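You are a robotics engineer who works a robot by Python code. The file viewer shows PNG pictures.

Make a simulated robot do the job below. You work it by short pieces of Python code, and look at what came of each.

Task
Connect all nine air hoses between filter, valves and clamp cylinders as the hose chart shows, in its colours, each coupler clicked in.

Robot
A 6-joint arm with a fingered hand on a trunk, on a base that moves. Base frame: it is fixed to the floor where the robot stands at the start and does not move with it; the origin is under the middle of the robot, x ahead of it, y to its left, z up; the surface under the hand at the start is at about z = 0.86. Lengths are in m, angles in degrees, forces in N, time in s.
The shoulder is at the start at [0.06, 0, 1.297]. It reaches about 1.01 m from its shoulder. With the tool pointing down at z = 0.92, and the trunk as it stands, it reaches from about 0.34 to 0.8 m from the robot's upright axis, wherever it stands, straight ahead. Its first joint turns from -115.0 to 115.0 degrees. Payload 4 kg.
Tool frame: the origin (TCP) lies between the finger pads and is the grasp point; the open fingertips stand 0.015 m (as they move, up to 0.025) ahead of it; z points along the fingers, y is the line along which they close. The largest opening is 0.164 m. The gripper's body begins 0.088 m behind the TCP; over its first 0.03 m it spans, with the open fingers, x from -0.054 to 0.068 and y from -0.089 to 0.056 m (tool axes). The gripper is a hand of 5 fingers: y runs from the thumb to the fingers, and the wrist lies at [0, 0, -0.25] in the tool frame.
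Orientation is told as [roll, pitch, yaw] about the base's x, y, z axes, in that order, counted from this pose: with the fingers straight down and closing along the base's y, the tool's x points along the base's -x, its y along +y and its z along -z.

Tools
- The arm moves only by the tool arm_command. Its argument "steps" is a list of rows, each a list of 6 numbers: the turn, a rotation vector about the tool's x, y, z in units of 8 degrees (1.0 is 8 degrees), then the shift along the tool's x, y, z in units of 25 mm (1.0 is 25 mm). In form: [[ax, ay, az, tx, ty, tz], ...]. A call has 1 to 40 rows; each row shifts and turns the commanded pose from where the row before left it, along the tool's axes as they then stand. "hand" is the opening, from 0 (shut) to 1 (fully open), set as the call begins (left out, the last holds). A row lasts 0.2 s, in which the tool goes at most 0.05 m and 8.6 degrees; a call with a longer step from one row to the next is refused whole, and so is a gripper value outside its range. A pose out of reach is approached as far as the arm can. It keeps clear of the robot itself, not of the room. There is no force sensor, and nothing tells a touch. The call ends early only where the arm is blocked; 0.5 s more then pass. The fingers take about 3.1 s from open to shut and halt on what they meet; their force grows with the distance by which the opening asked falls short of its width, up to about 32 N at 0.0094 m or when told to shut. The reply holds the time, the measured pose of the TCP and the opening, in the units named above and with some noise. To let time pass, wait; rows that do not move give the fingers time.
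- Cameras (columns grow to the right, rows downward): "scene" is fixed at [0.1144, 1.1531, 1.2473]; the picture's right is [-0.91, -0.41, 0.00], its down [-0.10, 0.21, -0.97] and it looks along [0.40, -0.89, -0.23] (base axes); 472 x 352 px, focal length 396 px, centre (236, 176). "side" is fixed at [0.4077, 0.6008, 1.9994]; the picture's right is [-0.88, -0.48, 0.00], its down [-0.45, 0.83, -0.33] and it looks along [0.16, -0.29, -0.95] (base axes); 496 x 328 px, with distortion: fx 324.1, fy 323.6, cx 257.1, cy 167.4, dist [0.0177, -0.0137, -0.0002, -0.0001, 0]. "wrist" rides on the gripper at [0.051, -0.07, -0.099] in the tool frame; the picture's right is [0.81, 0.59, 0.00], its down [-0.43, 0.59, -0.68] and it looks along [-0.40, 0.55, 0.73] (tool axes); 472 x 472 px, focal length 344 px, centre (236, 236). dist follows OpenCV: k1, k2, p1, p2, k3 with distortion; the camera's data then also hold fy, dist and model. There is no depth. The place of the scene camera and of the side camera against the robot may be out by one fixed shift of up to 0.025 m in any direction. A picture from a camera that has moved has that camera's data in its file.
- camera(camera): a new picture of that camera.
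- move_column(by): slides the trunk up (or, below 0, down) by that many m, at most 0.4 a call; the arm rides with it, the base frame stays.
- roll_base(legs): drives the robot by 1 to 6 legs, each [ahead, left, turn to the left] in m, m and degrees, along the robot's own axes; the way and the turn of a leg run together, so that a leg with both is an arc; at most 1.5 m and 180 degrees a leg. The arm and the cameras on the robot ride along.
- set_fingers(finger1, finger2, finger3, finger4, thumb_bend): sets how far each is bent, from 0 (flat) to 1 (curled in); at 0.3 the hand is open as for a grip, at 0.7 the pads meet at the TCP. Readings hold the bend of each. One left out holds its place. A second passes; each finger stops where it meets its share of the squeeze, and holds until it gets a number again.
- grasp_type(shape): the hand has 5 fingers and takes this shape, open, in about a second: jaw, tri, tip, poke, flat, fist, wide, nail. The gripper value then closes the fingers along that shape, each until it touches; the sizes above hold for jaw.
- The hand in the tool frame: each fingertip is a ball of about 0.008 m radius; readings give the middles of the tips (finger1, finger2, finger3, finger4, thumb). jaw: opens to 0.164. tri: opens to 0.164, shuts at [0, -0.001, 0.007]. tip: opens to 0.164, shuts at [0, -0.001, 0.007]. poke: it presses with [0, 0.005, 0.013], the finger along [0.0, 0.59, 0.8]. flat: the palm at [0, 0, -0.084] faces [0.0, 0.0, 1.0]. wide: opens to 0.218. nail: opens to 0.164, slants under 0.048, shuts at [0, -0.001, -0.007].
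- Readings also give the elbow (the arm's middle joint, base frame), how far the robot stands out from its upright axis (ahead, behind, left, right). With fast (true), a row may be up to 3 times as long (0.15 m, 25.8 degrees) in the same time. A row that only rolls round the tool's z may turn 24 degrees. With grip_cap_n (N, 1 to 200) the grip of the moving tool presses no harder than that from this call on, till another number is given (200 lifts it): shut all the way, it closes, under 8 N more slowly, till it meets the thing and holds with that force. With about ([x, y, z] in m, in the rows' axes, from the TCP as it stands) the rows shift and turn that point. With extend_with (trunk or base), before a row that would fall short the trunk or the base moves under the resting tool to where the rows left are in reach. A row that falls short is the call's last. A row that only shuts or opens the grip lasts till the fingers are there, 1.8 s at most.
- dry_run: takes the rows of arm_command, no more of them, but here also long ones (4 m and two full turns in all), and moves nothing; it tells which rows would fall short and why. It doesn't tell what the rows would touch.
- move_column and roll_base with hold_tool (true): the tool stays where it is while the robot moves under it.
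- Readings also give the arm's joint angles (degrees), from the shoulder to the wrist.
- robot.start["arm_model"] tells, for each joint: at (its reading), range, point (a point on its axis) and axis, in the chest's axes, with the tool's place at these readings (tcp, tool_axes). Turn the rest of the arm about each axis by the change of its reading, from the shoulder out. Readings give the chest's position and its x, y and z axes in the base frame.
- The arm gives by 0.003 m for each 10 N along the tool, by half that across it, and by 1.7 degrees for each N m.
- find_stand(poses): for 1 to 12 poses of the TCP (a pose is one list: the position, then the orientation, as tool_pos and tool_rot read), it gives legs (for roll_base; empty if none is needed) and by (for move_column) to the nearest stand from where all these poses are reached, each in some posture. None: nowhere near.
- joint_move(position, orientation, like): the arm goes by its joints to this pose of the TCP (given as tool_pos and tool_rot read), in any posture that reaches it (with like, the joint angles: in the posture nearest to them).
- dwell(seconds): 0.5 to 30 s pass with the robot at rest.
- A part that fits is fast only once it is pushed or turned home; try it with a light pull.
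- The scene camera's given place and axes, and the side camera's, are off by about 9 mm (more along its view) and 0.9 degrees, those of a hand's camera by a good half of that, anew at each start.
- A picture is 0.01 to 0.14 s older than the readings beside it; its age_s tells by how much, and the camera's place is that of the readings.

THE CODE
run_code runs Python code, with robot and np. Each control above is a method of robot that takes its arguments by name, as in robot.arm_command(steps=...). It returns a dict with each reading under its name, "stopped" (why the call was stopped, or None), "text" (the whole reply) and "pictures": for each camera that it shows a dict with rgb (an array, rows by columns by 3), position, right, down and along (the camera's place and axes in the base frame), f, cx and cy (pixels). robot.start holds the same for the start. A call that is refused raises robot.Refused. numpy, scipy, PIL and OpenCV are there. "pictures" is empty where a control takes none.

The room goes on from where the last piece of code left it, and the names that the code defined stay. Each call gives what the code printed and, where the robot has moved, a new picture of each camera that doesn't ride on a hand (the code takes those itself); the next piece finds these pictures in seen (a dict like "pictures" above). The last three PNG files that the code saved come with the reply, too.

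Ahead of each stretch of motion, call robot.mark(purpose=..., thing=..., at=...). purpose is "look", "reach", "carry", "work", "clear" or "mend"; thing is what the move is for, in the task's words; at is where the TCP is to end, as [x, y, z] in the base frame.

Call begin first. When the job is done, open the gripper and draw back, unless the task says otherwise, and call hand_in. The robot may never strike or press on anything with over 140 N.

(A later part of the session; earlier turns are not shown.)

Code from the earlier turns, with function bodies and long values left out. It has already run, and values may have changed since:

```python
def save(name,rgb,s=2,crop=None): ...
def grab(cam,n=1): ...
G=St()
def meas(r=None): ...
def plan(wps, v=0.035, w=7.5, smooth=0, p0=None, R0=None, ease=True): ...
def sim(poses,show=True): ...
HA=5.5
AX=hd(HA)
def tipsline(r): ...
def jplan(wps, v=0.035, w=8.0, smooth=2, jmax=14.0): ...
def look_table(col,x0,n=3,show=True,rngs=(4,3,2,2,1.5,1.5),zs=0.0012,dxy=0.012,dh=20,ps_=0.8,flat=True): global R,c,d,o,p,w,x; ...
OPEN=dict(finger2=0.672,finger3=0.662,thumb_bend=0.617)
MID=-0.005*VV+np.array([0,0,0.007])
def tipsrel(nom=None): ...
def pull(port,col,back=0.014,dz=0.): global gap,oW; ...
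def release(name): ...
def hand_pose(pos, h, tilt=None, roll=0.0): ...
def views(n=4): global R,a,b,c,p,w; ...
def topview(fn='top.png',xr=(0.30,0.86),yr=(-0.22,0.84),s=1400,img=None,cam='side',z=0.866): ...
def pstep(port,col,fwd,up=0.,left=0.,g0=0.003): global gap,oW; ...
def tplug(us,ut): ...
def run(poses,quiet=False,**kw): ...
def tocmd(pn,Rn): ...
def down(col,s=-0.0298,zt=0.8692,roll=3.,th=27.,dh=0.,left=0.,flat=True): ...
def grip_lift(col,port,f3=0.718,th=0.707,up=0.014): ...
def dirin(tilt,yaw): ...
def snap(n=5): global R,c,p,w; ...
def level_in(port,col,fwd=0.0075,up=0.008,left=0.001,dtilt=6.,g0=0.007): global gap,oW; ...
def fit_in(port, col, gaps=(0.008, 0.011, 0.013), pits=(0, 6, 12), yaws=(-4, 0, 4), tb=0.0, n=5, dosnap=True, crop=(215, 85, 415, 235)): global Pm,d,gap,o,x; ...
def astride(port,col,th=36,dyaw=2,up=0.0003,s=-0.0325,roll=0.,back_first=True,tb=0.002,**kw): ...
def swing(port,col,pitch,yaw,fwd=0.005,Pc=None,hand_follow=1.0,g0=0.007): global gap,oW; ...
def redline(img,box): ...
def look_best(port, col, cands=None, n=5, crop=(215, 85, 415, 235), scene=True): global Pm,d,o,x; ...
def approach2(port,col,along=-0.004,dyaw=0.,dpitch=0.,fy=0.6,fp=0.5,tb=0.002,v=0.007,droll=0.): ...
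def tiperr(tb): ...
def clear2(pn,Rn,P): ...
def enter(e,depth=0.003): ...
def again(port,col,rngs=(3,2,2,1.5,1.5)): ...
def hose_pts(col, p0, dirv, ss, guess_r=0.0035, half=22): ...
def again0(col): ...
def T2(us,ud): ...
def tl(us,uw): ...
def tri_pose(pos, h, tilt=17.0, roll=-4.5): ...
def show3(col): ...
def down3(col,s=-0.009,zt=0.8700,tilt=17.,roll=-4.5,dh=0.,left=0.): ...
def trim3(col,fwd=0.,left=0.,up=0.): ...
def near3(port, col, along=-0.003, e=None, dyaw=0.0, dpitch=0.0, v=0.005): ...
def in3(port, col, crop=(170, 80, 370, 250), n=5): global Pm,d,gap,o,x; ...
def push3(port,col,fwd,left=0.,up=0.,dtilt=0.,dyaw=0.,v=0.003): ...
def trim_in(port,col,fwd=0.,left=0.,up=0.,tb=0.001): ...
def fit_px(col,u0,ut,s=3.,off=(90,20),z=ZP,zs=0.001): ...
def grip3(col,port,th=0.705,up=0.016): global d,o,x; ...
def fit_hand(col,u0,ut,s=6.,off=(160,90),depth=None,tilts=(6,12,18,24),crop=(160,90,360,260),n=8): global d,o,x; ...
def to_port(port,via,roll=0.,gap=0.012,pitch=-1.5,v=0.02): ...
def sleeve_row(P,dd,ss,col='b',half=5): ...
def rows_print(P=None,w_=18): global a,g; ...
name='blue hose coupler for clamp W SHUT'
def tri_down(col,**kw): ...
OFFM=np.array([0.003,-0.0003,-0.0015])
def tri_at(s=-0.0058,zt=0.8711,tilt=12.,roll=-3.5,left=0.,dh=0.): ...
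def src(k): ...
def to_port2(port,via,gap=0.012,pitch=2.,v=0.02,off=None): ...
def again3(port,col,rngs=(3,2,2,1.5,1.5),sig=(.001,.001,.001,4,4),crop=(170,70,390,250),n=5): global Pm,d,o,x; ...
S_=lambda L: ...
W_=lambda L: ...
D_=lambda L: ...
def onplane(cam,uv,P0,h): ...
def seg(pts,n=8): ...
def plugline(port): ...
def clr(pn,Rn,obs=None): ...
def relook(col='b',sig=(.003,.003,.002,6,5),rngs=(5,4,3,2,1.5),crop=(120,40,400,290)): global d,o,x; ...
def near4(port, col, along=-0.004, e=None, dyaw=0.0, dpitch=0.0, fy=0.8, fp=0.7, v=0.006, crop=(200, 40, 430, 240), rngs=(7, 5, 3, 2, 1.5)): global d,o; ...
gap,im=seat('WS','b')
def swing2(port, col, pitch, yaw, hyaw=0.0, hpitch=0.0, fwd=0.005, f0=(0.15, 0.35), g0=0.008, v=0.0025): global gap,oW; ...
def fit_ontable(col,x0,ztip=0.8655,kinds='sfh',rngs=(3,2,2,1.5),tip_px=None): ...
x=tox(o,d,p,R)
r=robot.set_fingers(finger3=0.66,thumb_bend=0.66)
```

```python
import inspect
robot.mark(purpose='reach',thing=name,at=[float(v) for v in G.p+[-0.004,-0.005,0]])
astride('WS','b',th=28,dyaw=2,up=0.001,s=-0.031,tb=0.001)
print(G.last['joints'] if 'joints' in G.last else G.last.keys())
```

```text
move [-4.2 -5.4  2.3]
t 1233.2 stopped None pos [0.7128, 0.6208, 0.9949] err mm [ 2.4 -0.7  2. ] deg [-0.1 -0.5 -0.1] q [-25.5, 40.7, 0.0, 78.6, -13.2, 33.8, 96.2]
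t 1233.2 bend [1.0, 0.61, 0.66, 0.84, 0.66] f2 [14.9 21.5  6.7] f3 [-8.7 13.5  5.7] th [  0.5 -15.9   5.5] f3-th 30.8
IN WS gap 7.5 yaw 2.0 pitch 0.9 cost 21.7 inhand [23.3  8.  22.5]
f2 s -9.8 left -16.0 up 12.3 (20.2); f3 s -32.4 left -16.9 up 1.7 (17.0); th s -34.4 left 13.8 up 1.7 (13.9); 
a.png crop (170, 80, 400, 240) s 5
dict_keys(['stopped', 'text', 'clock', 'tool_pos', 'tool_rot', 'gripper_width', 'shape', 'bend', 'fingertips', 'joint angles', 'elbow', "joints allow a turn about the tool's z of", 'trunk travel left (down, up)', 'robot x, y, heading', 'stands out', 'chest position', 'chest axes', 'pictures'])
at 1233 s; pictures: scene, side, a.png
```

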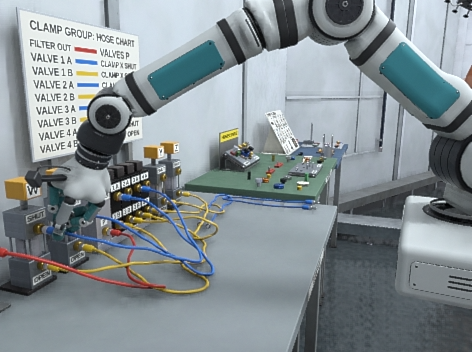

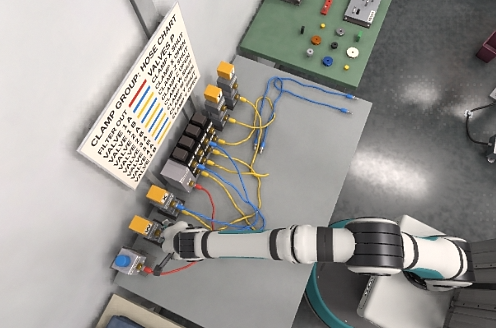

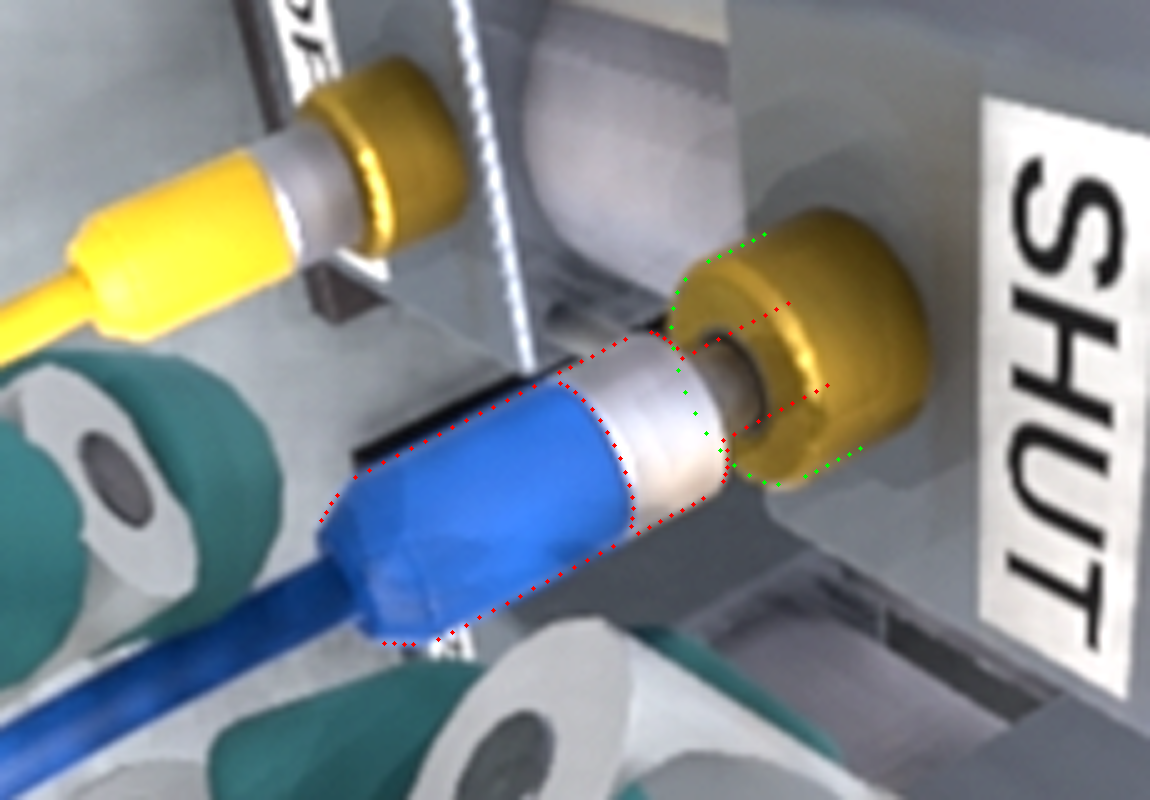

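```python
trim_in('WS','b',fwd=0.001,left=0.001,up=-0.0032)
```

```text
t 1233.9 stopped None pos [0.7167, 0.6214, 0.9898] err mm [ 5.4 -1.2  0.1] deg [-0.1 -0.4 -0.2] q [-25.5, 41.5, 0.0, 77.9, -13.2, 33.9, 96.2]
t 1233.9 bend [1.0, 0.61, 0.66, 0.84, 0.66] f2 [14.9 21.5  6.7] f3 [-8.7 13.5  5.7] th [  0.5 -15.9   5.5] f3-th 30.8
IN WS gap 7.4 yaw 2.2 pitch 1.7 cost 34.1 inhand [22.7  8.5 18. ]
f2 s -7.3 left -15.2 up 8.6 (17.4); f3 s -30.0 left -16.0 up -1.6 (16.1); th s -32.0 left 14.8 up -1.6 (14.8); 
a.png crop (170, 80, 400, 240) s 5
at 1234 s; pictures: scene, side, a.png
```

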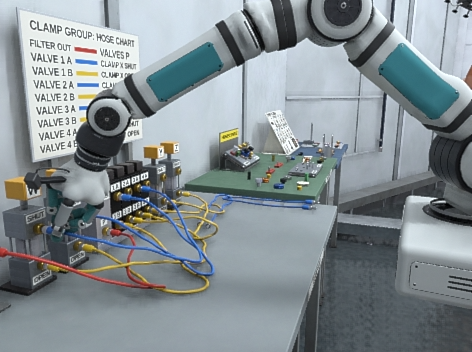

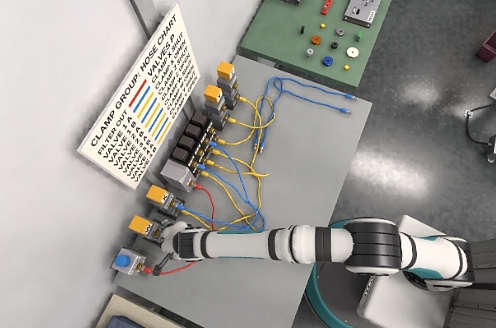

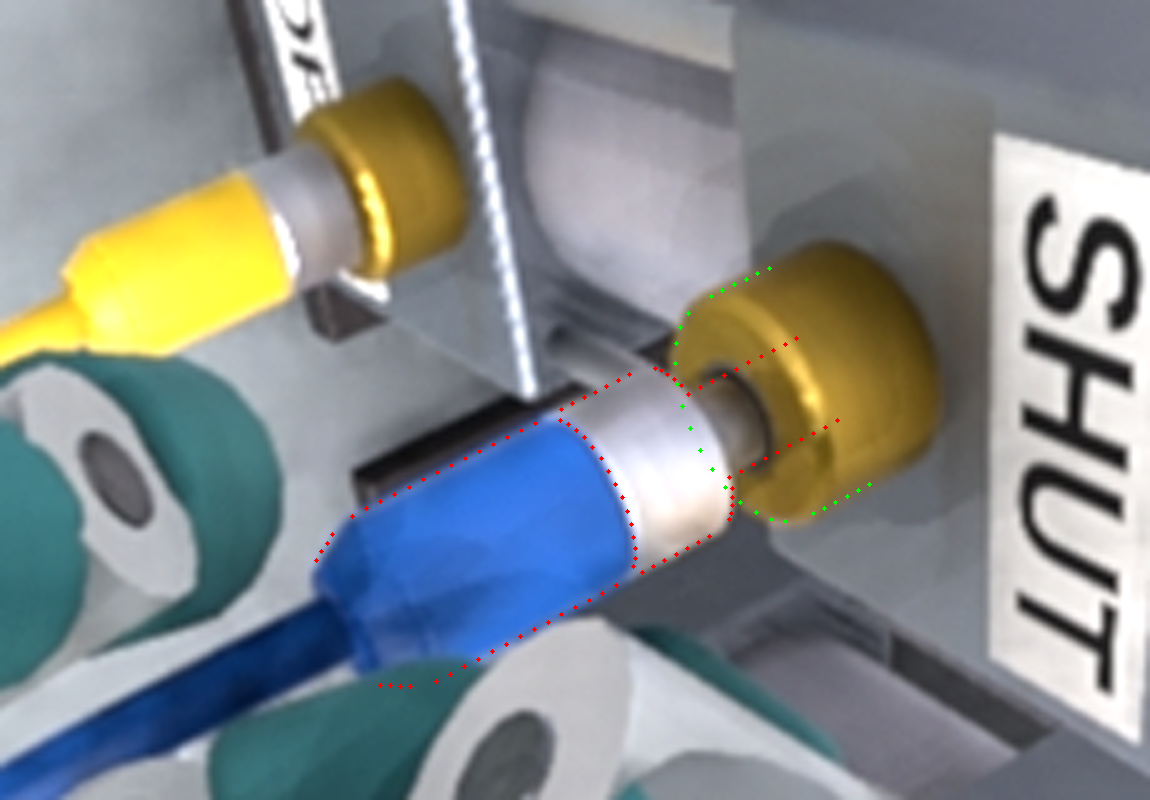

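```python
robot.mark(purpose='work',thing=name,at=[float(v) for v in G.p+AX*0.012])
r=robot.set_fingers(finger3=0.712,thumb_bend=0.703); G.last=r; tipsline(r)
fit_in('WS','b',gaps=(gap,),pits=(x[4]-3,x[4]+3),yaws=(x[3]-HA,),tb=0.001,crop=(170,80,400,240))
```

```text
t 1234.9 bend [1.0, 0.61, 0.7, 0.84, 0.7] f2 [14.9 21.5  6.7] f3 [-6.1  6.6  6.6] th [  0.5 -12.5   7.9] f3-th 20.2
IN WS gap 7.4 yaw 2.5 pitch 1.7 cost 34.3 inhand [22.9  8.1 18. ]
f2 s -7.5 left -15.6 up 8.6 (17.8); f3 s -29.8 left -8.9 up -2.3 (9.2); th s -29.8 left 11.3 up -3.3 (11.8); 
a.png crop (170, 80, 400, 240) s 5
at 1235 s; pictures: scene, side, a.png
```

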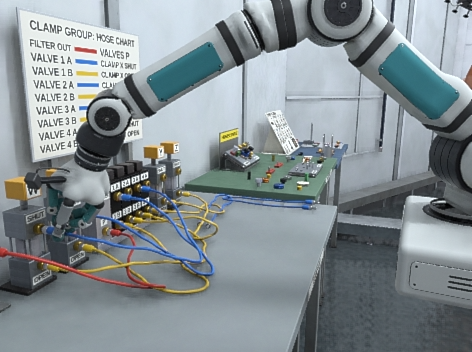

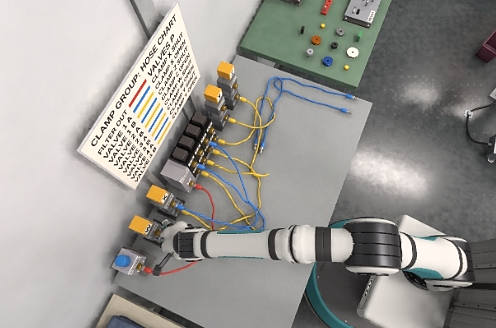

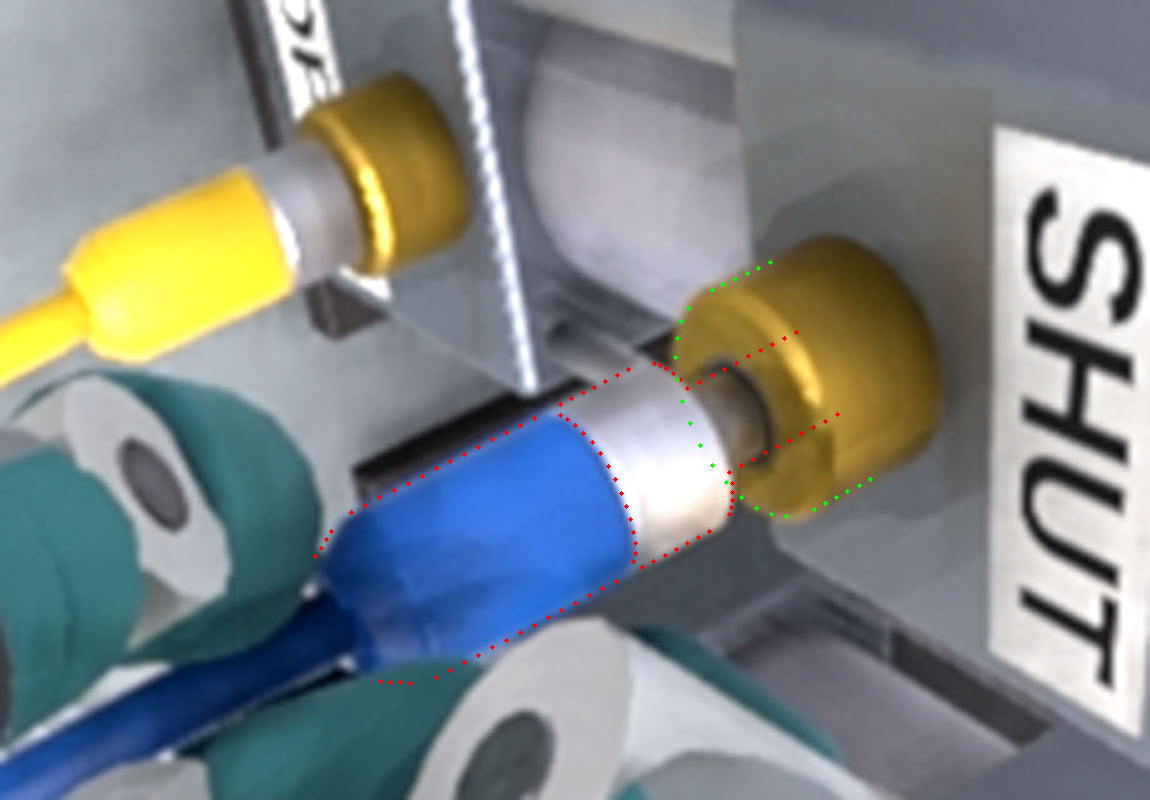

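```python
pstep('WS','b',0.0115,up=0.001,g0=0.001)
```

```text
t 1236.4 stopped None pos [0.7218, 0.6226, 0.9898] err mm [-0.9 -1.1 -0.9] deg [ 0.2  0.5 -0.2] q [-25.1, 42.9, 0.0, 75.3, -11.4, 35.6, 94.4]
t 1236.4 bend [1.0, 0.61, 0.7, 0.84, 0.7] f2 [14.9 21.5  6.7] f3 [-6.2  6.7  5.6] th [  0.2 -10.9   7.9] f3-th 18.9
SEAT WS collar gap 6.1 mm yaw 0.3 pitch -0.6 sock in tool [31.6 12.9 23.6] plug in tool [20.6  6.7 14.8] n 51
f2 s -3.3 left -16.1 up 6.8 (17.5); f3 s -26.1 left -10.5 up -3.8 (11.1); th s -26.0 left 8.3 up -5.6 (10.0); 
lag 1.0
at 1236 s; pictures: scene, side, a.png, b.png
```

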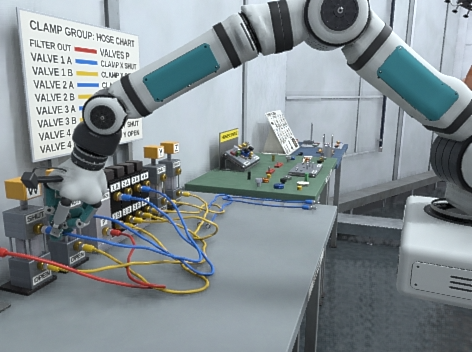

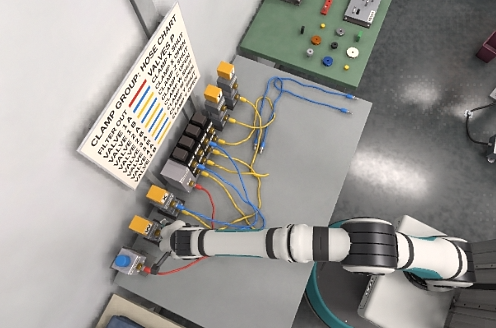

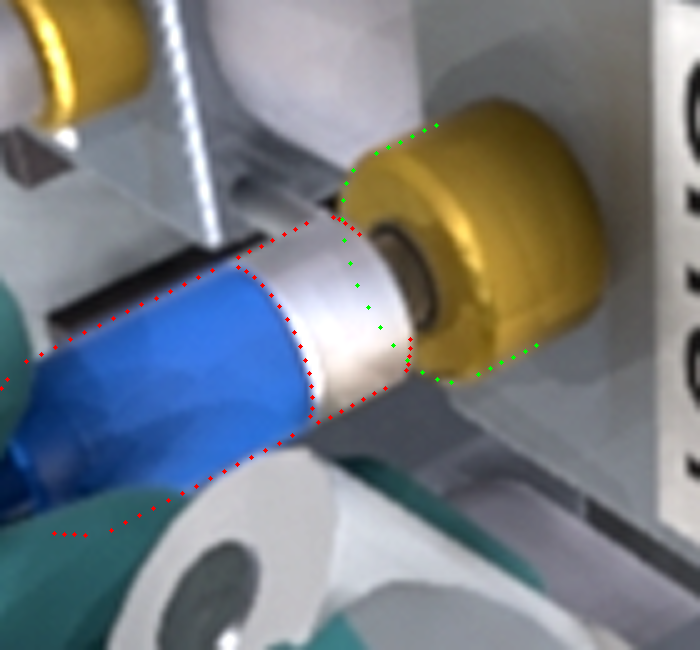

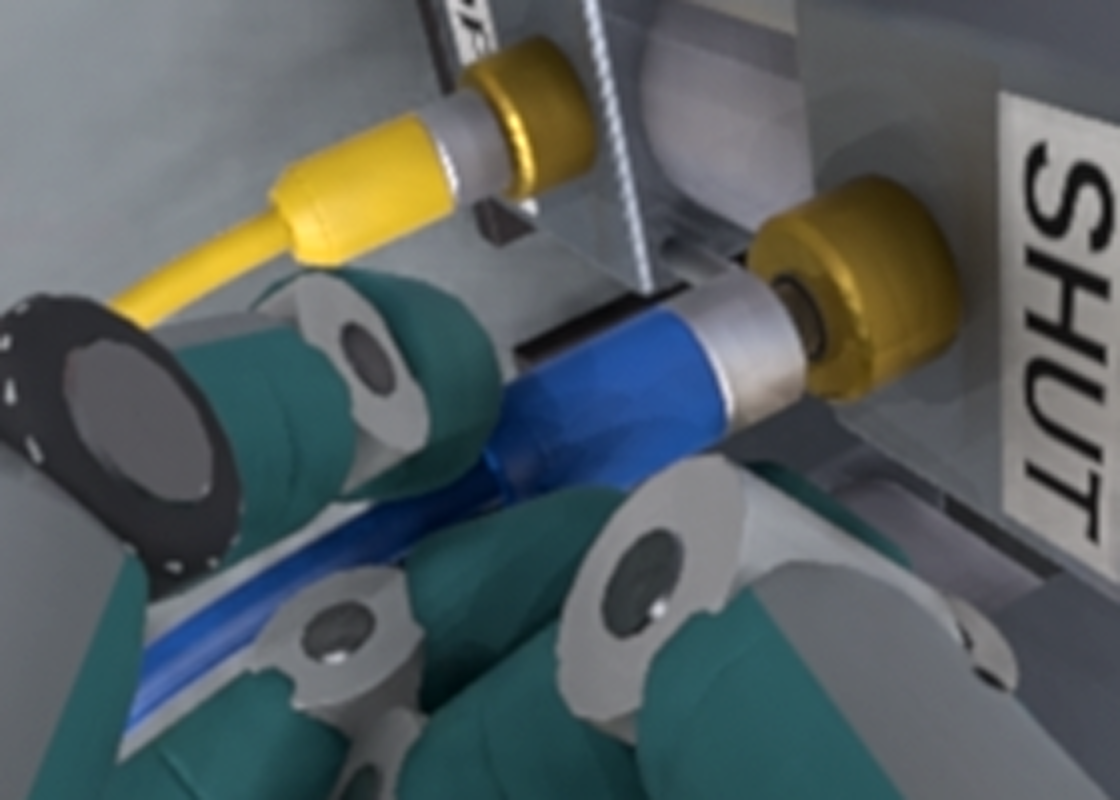

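```python
pstep('WS','b',0.007,up=0.0022,g0=0.001)
```

```text
t 1237.5 stopped None pos [0.7277, 0.6221, 0.9919] err mm [-2.  -2.3 -1. ] deg [ 0.1  0.6 -0.1] q [-24.8, 44.0, 0.0, 73.1, -10.8, 36.8, 93.5]
t 1237.5 bend [1.0, 0.61, 0.7, 0.84, 0.7] f2 [14.9 21.5  6.7] f3 [-6.7  4.   5.3] th [  0.3 -12.8   7.8] f3-th 18.4
SEAT WS collar gap 1.5 mm yaw -0.9 pitch -2.4 sock in tool [24.8  9.8 22. ] plug in tool [18.   4.8 14.7] n 47
f2 s -0.3 left -17.0 up 8.0 (18.8); f3 s -24.4 left -9.5 up -3.6 (10.2); th s -23.8 left 8.8 up -5.1 (10.2); 
lag 2.2
at 1237 s; pictures: scene, side, a.png, b.png
```

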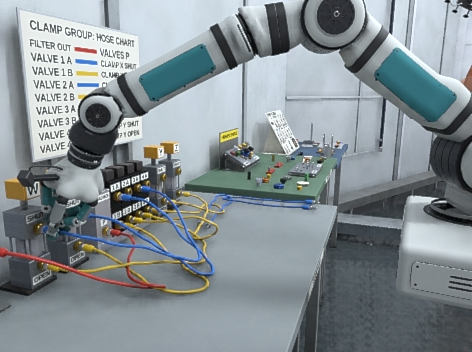

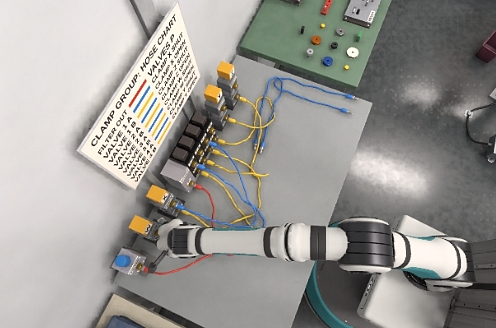

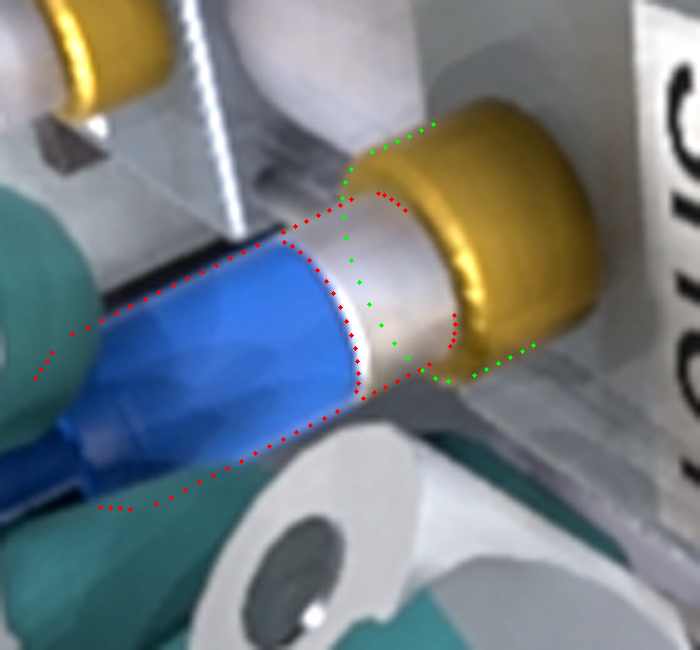

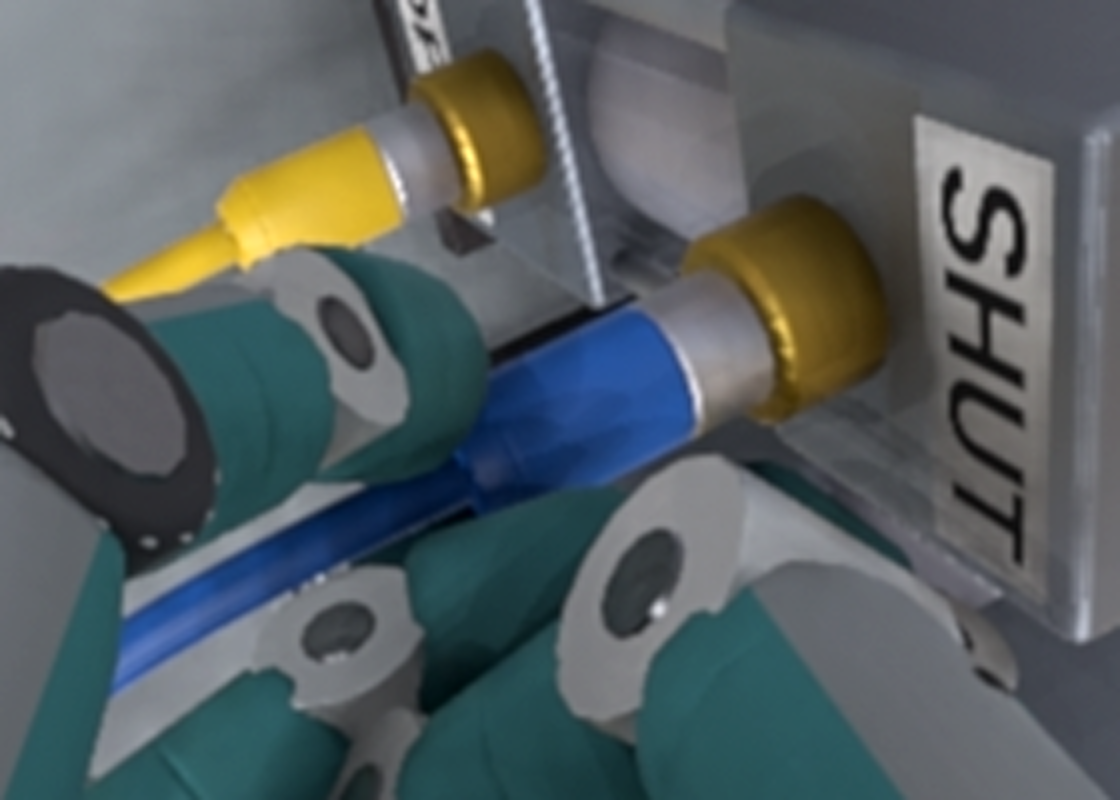

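```python
robot.mark(purpose='work',thing=name,at=[float(v) for v in G.p-AX*0.0135])
im=pull('WS','b',back=0.0135); print('lag %.1f'%((G.p-meas()[0])@AX*1e3))
```

```text
t 1238.8 stopped None pos [0.722, 0.6242, 0.9922] err mm [ 5.7  1.1 -0.7] deg [ 0.4 -0.1 -0.2] q [-25.2, 42.0, 0.0, 76.4, -11.9, 34.7, 95.0]
t 1238.8 bend [1.0, 0.61, 0.69, 0.84, 0.72] f2 [14.9 21.5  6.7] f3 [-3.8  9.   7.7] th [ 0.  -9.2  7.5] f3-th 18.6
SEAT WS collar gap 1.8 mm yaw 0.7 pitch -3.2 sock in tool [28.3 12.4 25. ] plug in tool [21.4  8.  17.1] n 51
f2 s -6.0 left -15.4 up 7.9 (17.3); f3 s -24.4 left -10.6 up -4.2 (11.5); th s -27.6 left 7.7 up -5.1 (9.2); 
lag -5.8
at 1239 s; pictures: scene, side, a.png
```

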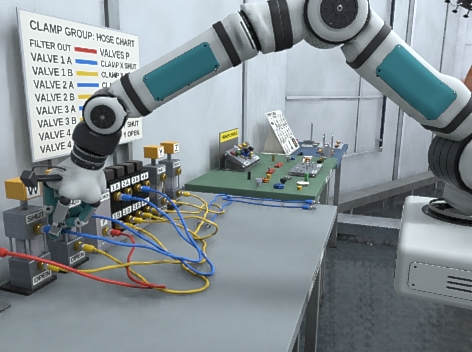

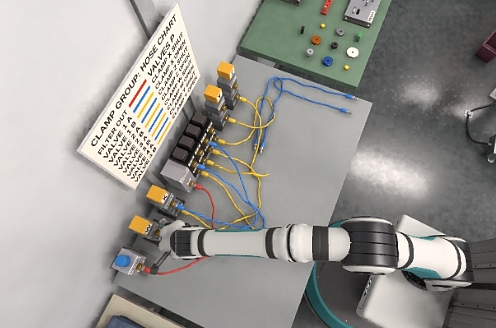

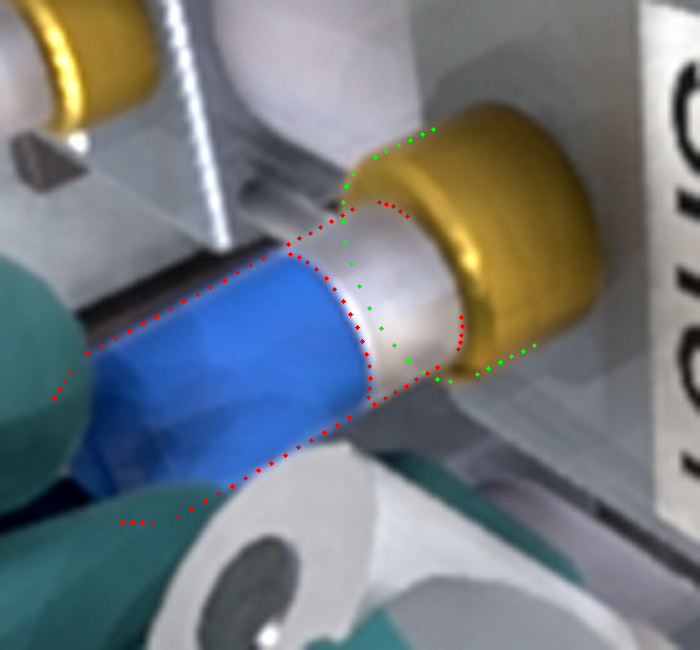

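```python
release(name)
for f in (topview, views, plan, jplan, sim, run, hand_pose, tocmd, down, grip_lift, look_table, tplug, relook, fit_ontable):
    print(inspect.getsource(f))
print(OPEN, MID, OFFM)
```

```text
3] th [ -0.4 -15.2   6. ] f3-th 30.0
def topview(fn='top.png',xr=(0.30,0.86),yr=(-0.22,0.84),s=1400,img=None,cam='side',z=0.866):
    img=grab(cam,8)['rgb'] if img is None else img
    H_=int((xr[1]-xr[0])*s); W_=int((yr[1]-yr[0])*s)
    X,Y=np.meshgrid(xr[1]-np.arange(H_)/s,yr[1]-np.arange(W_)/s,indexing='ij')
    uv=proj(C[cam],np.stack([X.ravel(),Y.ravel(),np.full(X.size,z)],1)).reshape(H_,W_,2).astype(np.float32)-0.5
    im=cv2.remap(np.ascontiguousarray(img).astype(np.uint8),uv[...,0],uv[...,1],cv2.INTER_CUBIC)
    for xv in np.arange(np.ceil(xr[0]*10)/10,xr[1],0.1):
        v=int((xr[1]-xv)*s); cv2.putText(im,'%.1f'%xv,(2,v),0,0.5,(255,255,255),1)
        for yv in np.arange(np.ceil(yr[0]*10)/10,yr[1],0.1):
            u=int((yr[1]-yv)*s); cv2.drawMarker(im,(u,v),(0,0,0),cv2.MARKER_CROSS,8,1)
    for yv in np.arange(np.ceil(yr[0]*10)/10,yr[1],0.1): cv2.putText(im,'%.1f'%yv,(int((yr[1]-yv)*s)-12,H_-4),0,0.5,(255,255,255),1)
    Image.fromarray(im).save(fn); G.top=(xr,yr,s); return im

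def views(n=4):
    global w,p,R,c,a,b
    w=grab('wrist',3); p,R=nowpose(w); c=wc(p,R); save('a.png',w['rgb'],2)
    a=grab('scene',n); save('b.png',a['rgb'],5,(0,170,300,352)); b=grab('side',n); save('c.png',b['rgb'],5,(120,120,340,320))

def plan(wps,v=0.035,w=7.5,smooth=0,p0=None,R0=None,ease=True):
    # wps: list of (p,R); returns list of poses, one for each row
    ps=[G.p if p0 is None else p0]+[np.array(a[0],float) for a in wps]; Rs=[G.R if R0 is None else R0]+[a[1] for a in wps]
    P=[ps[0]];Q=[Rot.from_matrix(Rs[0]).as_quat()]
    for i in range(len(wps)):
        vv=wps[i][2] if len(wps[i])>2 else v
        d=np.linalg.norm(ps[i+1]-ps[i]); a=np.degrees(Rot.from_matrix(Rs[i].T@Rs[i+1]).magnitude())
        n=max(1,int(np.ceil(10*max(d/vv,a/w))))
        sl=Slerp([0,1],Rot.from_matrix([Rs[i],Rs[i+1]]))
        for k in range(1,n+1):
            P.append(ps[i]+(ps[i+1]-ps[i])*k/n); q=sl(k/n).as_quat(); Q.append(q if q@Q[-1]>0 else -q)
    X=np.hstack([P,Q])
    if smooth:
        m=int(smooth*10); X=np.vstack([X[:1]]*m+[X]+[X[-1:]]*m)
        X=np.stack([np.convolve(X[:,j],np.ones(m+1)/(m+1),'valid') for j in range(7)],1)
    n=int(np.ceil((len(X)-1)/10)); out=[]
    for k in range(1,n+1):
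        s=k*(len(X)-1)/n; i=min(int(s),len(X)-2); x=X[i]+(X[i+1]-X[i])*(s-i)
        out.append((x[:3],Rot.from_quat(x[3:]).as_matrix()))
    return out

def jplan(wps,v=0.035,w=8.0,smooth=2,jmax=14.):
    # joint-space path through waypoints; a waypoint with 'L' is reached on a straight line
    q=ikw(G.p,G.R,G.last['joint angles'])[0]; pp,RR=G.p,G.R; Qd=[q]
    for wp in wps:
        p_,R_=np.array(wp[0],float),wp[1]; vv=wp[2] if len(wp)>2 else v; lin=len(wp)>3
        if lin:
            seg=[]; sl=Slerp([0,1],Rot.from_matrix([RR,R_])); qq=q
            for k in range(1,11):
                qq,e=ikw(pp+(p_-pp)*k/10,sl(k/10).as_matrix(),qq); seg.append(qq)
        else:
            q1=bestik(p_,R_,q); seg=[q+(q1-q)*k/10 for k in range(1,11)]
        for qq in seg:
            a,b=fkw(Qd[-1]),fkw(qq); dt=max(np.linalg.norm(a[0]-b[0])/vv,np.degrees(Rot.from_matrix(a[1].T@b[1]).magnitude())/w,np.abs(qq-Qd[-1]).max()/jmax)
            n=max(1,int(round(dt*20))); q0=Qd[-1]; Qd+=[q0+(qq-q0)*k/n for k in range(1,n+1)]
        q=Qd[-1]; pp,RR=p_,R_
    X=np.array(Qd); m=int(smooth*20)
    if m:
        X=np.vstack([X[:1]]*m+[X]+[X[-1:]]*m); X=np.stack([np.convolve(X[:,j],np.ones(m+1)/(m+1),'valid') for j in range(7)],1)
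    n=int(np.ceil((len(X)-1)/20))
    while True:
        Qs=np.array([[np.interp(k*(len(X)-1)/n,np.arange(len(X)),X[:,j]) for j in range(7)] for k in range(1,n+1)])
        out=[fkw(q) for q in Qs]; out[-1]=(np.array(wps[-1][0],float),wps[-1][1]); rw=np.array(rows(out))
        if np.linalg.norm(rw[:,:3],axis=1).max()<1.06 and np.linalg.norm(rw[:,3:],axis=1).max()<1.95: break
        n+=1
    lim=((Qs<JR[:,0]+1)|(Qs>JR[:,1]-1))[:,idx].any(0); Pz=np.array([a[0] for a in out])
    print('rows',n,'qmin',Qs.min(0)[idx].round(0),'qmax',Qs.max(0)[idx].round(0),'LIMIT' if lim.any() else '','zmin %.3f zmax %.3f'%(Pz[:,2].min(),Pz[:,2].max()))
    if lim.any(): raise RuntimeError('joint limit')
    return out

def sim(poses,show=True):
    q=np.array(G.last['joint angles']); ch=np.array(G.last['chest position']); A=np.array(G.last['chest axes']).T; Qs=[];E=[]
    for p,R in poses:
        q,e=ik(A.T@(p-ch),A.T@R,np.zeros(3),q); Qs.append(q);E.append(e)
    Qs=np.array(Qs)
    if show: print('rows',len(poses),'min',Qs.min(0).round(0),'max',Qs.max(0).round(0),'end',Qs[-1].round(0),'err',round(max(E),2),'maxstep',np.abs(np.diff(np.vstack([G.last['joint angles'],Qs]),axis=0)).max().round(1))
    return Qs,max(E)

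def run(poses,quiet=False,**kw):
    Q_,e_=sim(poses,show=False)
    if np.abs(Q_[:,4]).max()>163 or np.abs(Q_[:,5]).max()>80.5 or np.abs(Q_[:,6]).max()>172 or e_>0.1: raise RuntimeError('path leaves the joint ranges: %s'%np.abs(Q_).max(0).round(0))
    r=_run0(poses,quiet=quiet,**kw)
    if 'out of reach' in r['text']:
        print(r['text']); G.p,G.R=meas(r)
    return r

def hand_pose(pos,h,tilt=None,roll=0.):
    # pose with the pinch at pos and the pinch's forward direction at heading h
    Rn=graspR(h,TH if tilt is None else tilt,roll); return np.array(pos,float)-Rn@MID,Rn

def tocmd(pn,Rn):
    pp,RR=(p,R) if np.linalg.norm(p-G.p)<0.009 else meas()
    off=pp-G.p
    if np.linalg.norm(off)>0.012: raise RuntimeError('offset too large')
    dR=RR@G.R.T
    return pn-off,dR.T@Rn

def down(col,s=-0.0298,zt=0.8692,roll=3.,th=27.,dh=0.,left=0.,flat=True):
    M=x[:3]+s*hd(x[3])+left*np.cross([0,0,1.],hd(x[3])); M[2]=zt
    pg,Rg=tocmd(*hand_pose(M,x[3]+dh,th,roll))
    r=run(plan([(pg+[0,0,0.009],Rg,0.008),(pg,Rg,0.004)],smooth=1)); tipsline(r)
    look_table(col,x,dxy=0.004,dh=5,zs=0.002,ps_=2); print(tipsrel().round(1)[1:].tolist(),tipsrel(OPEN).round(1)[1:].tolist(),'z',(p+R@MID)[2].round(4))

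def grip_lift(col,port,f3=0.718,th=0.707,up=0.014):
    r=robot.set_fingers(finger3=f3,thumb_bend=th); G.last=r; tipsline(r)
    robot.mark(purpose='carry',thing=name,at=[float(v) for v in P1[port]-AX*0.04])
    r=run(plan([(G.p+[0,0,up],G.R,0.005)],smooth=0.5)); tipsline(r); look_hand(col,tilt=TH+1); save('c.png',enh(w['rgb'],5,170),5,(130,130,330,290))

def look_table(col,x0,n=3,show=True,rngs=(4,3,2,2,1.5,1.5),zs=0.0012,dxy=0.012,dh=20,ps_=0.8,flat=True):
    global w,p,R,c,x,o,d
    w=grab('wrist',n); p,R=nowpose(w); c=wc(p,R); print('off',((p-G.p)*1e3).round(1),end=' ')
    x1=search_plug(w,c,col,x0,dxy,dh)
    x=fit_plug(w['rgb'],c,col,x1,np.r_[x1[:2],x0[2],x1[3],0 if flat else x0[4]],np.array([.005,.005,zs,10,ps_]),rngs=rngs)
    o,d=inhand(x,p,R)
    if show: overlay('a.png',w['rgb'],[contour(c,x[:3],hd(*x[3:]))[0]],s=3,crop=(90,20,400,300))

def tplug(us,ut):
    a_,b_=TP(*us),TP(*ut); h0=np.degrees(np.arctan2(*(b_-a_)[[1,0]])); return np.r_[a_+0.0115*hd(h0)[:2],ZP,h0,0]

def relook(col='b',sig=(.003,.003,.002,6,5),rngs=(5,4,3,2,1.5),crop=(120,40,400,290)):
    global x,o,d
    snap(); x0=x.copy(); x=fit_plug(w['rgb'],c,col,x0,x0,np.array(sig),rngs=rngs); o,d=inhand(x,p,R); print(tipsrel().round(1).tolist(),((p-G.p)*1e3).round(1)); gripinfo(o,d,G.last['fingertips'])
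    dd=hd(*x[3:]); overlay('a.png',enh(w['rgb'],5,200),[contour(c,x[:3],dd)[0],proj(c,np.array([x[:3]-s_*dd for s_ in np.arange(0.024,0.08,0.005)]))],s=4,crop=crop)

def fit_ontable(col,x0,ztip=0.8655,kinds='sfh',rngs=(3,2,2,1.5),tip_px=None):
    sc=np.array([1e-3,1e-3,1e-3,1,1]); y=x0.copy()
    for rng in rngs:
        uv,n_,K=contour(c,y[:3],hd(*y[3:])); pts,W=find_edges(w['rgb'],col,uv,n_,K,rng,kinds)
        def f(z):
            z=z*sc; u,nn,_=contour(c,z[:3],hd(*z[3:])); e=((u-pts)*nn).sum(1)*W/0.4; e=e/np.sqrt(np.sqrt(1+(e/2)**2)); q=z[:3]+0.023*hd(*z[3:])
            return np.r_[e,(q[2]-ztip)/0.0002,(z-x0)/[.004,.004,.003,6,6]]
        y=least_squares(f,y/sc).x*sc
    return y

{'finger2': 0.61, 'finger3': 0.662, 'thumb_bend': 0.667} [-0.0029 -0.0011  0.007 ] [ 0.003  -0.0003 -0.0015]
at 1240 s; pictures: scene, side
```

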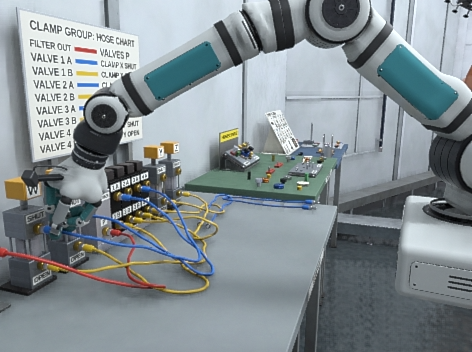

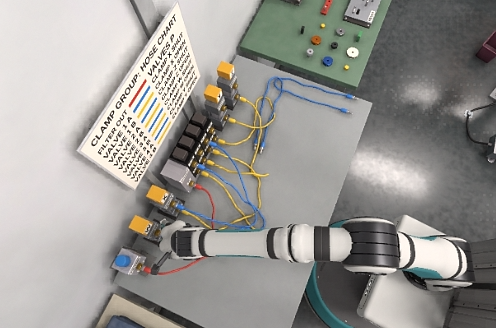

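```python
sd=grab('side',12)['rgb']
im=topview('top.png',xr=(0.33,0.86),yr=(-0.25,0.45),s=2000,img=sd)
sc_=grab('scene',12)['rgb']; save('b.png',sc_,7,(110,170,330,300))
save('c.png',sd,8,(200,60,370,200))
```

```text
at 1240 s; pictures: top.png, b.png, c.png
```

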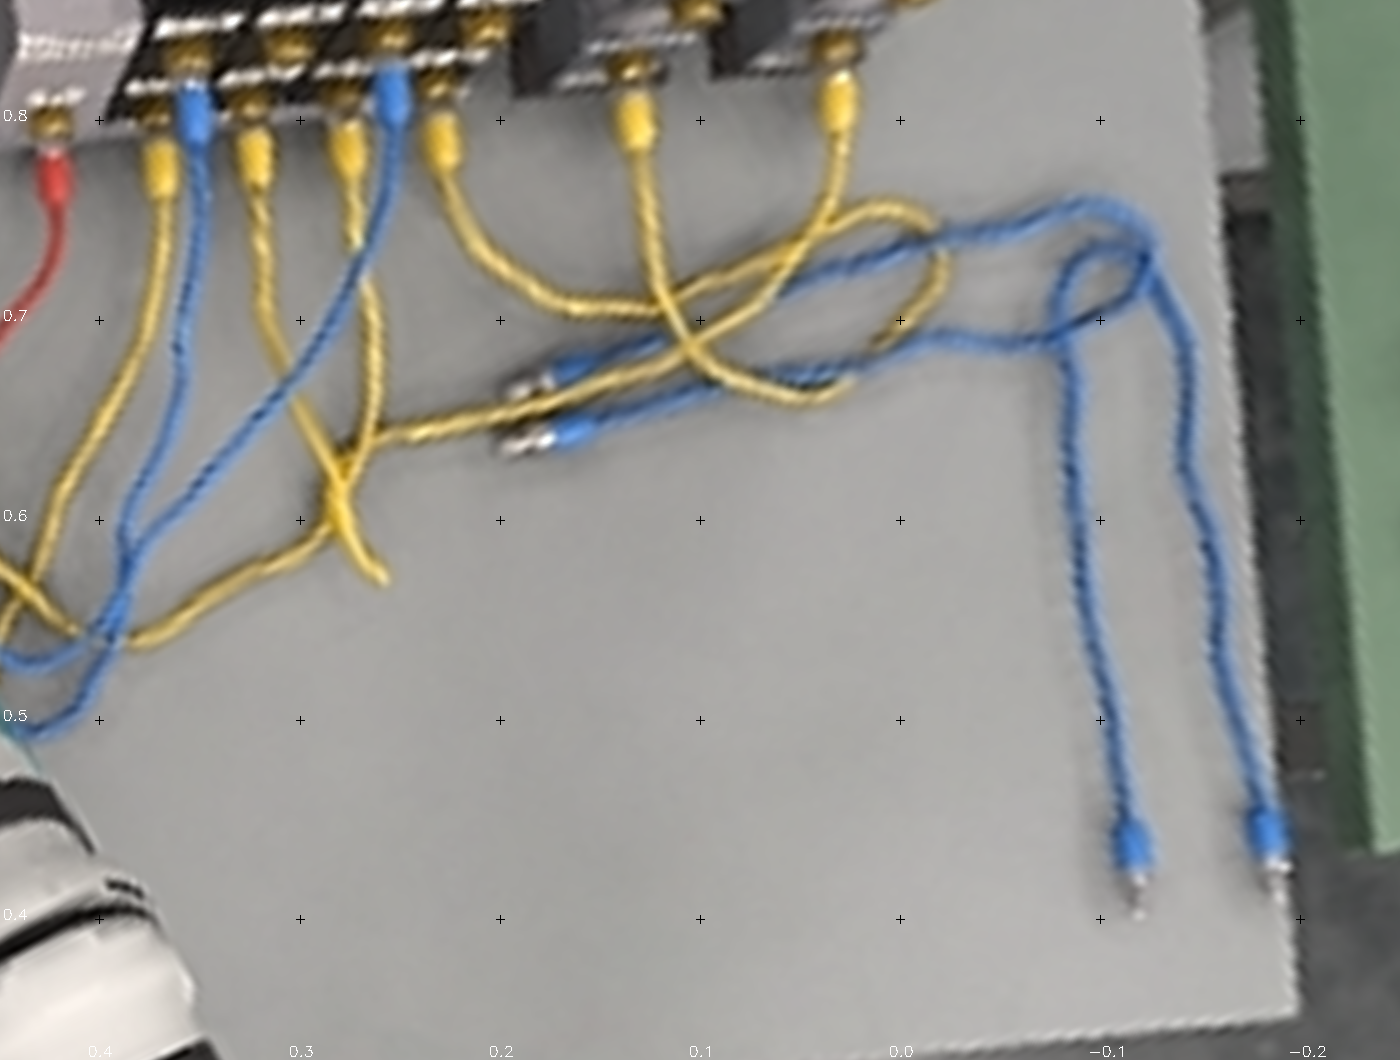

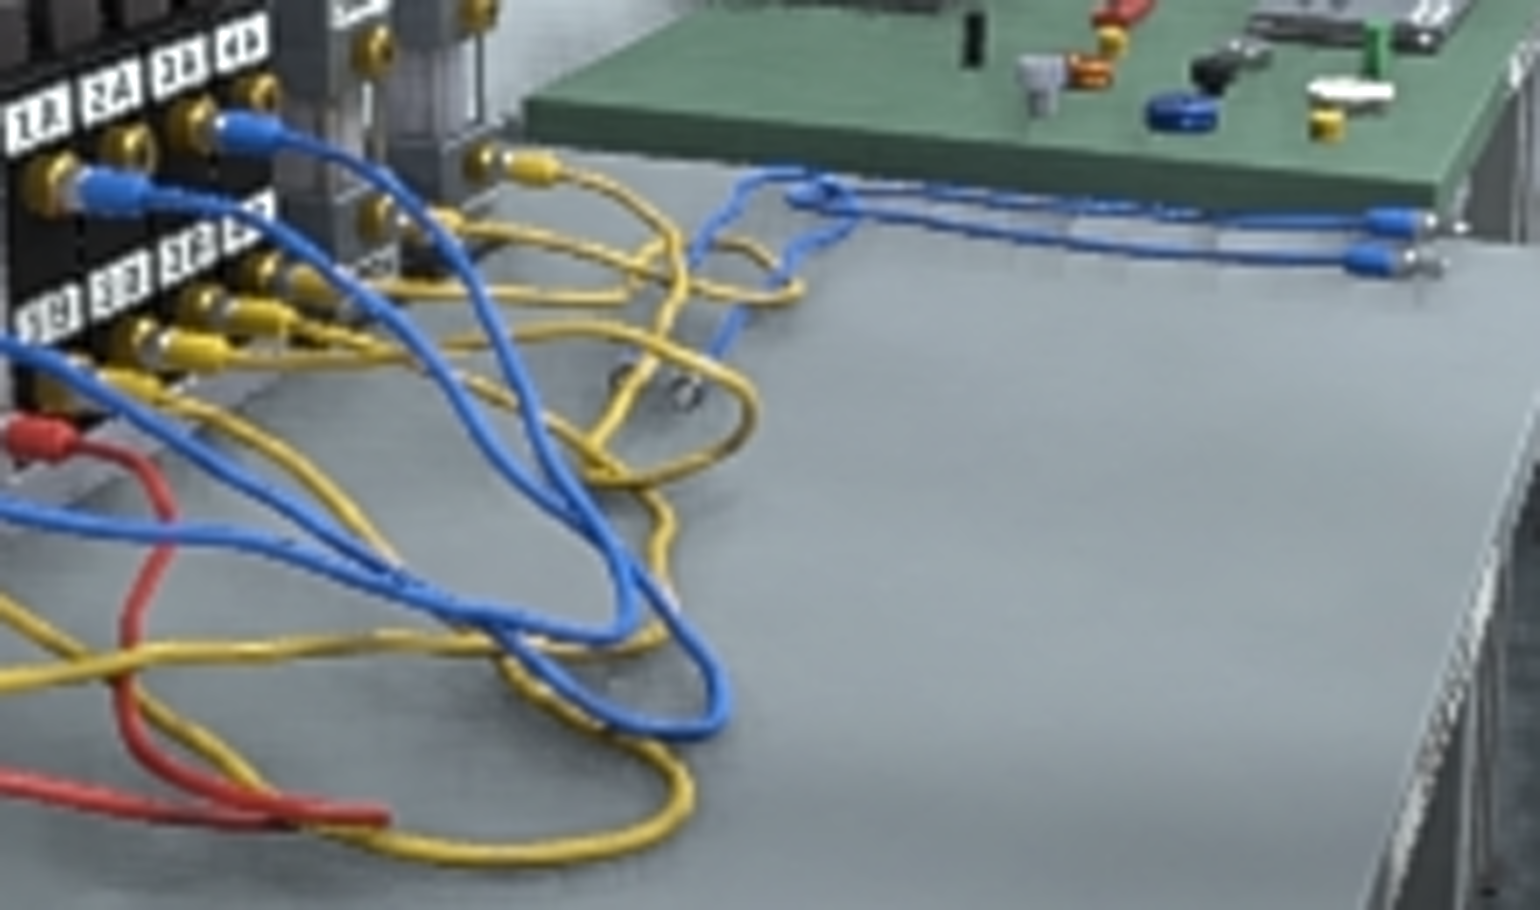

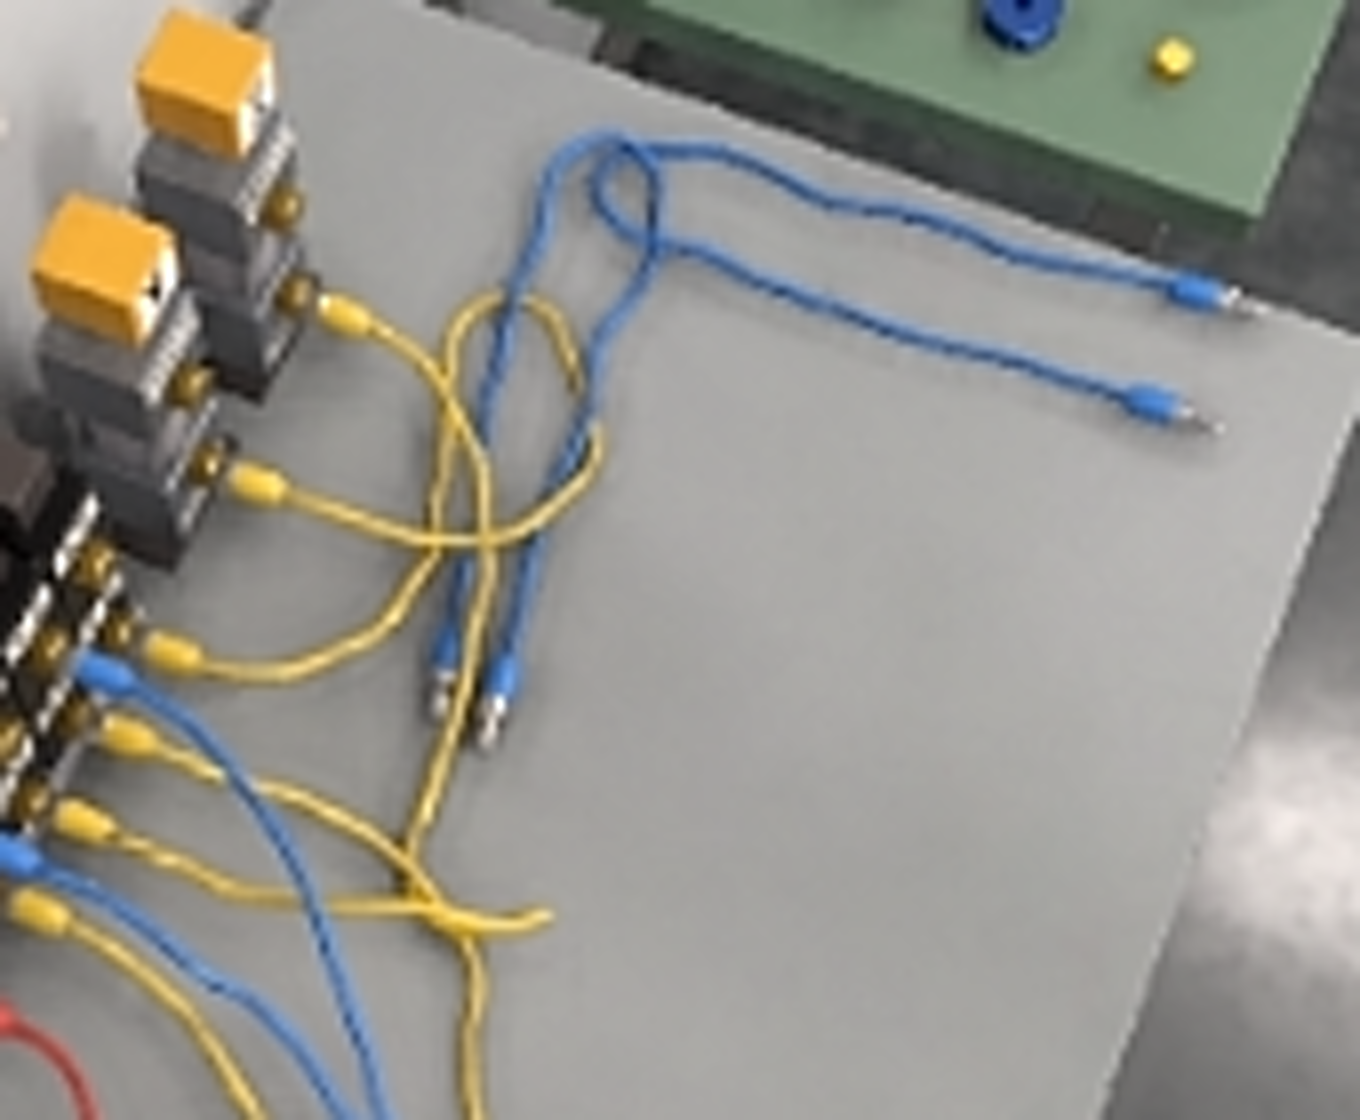

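```python
import re
N=0
hits=[]
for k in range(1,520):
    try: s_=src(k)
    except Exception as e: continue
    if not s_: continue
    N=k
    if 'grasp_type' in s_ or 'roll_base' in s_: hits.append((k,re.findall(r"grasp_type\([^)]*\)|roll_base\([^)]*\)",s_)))
print(N); 
for h_ in hits: print(h_)
marks=[]
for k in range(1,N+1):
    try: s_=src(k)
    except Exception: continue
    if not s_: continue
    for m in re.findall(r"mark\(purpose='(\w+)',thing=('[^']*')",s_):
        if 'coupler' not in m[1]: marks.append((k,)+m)
print(marks)
```

```text
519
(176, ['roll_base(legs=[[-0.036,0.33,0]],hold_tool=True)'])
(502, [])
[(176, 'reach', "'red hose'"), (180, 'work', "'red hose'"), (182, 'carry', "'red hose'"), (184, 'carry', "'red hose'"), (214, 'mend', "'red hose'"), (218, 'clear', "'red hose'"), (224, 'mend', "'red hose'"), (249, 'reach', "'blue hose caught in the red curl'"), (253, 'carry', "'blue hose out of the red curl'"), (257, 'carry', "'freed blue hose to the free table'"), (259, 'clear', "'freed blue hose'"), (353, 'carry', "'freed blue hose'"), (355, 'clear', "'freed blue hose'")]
at 1240 s; pictures: none, as the robot has not moved
```

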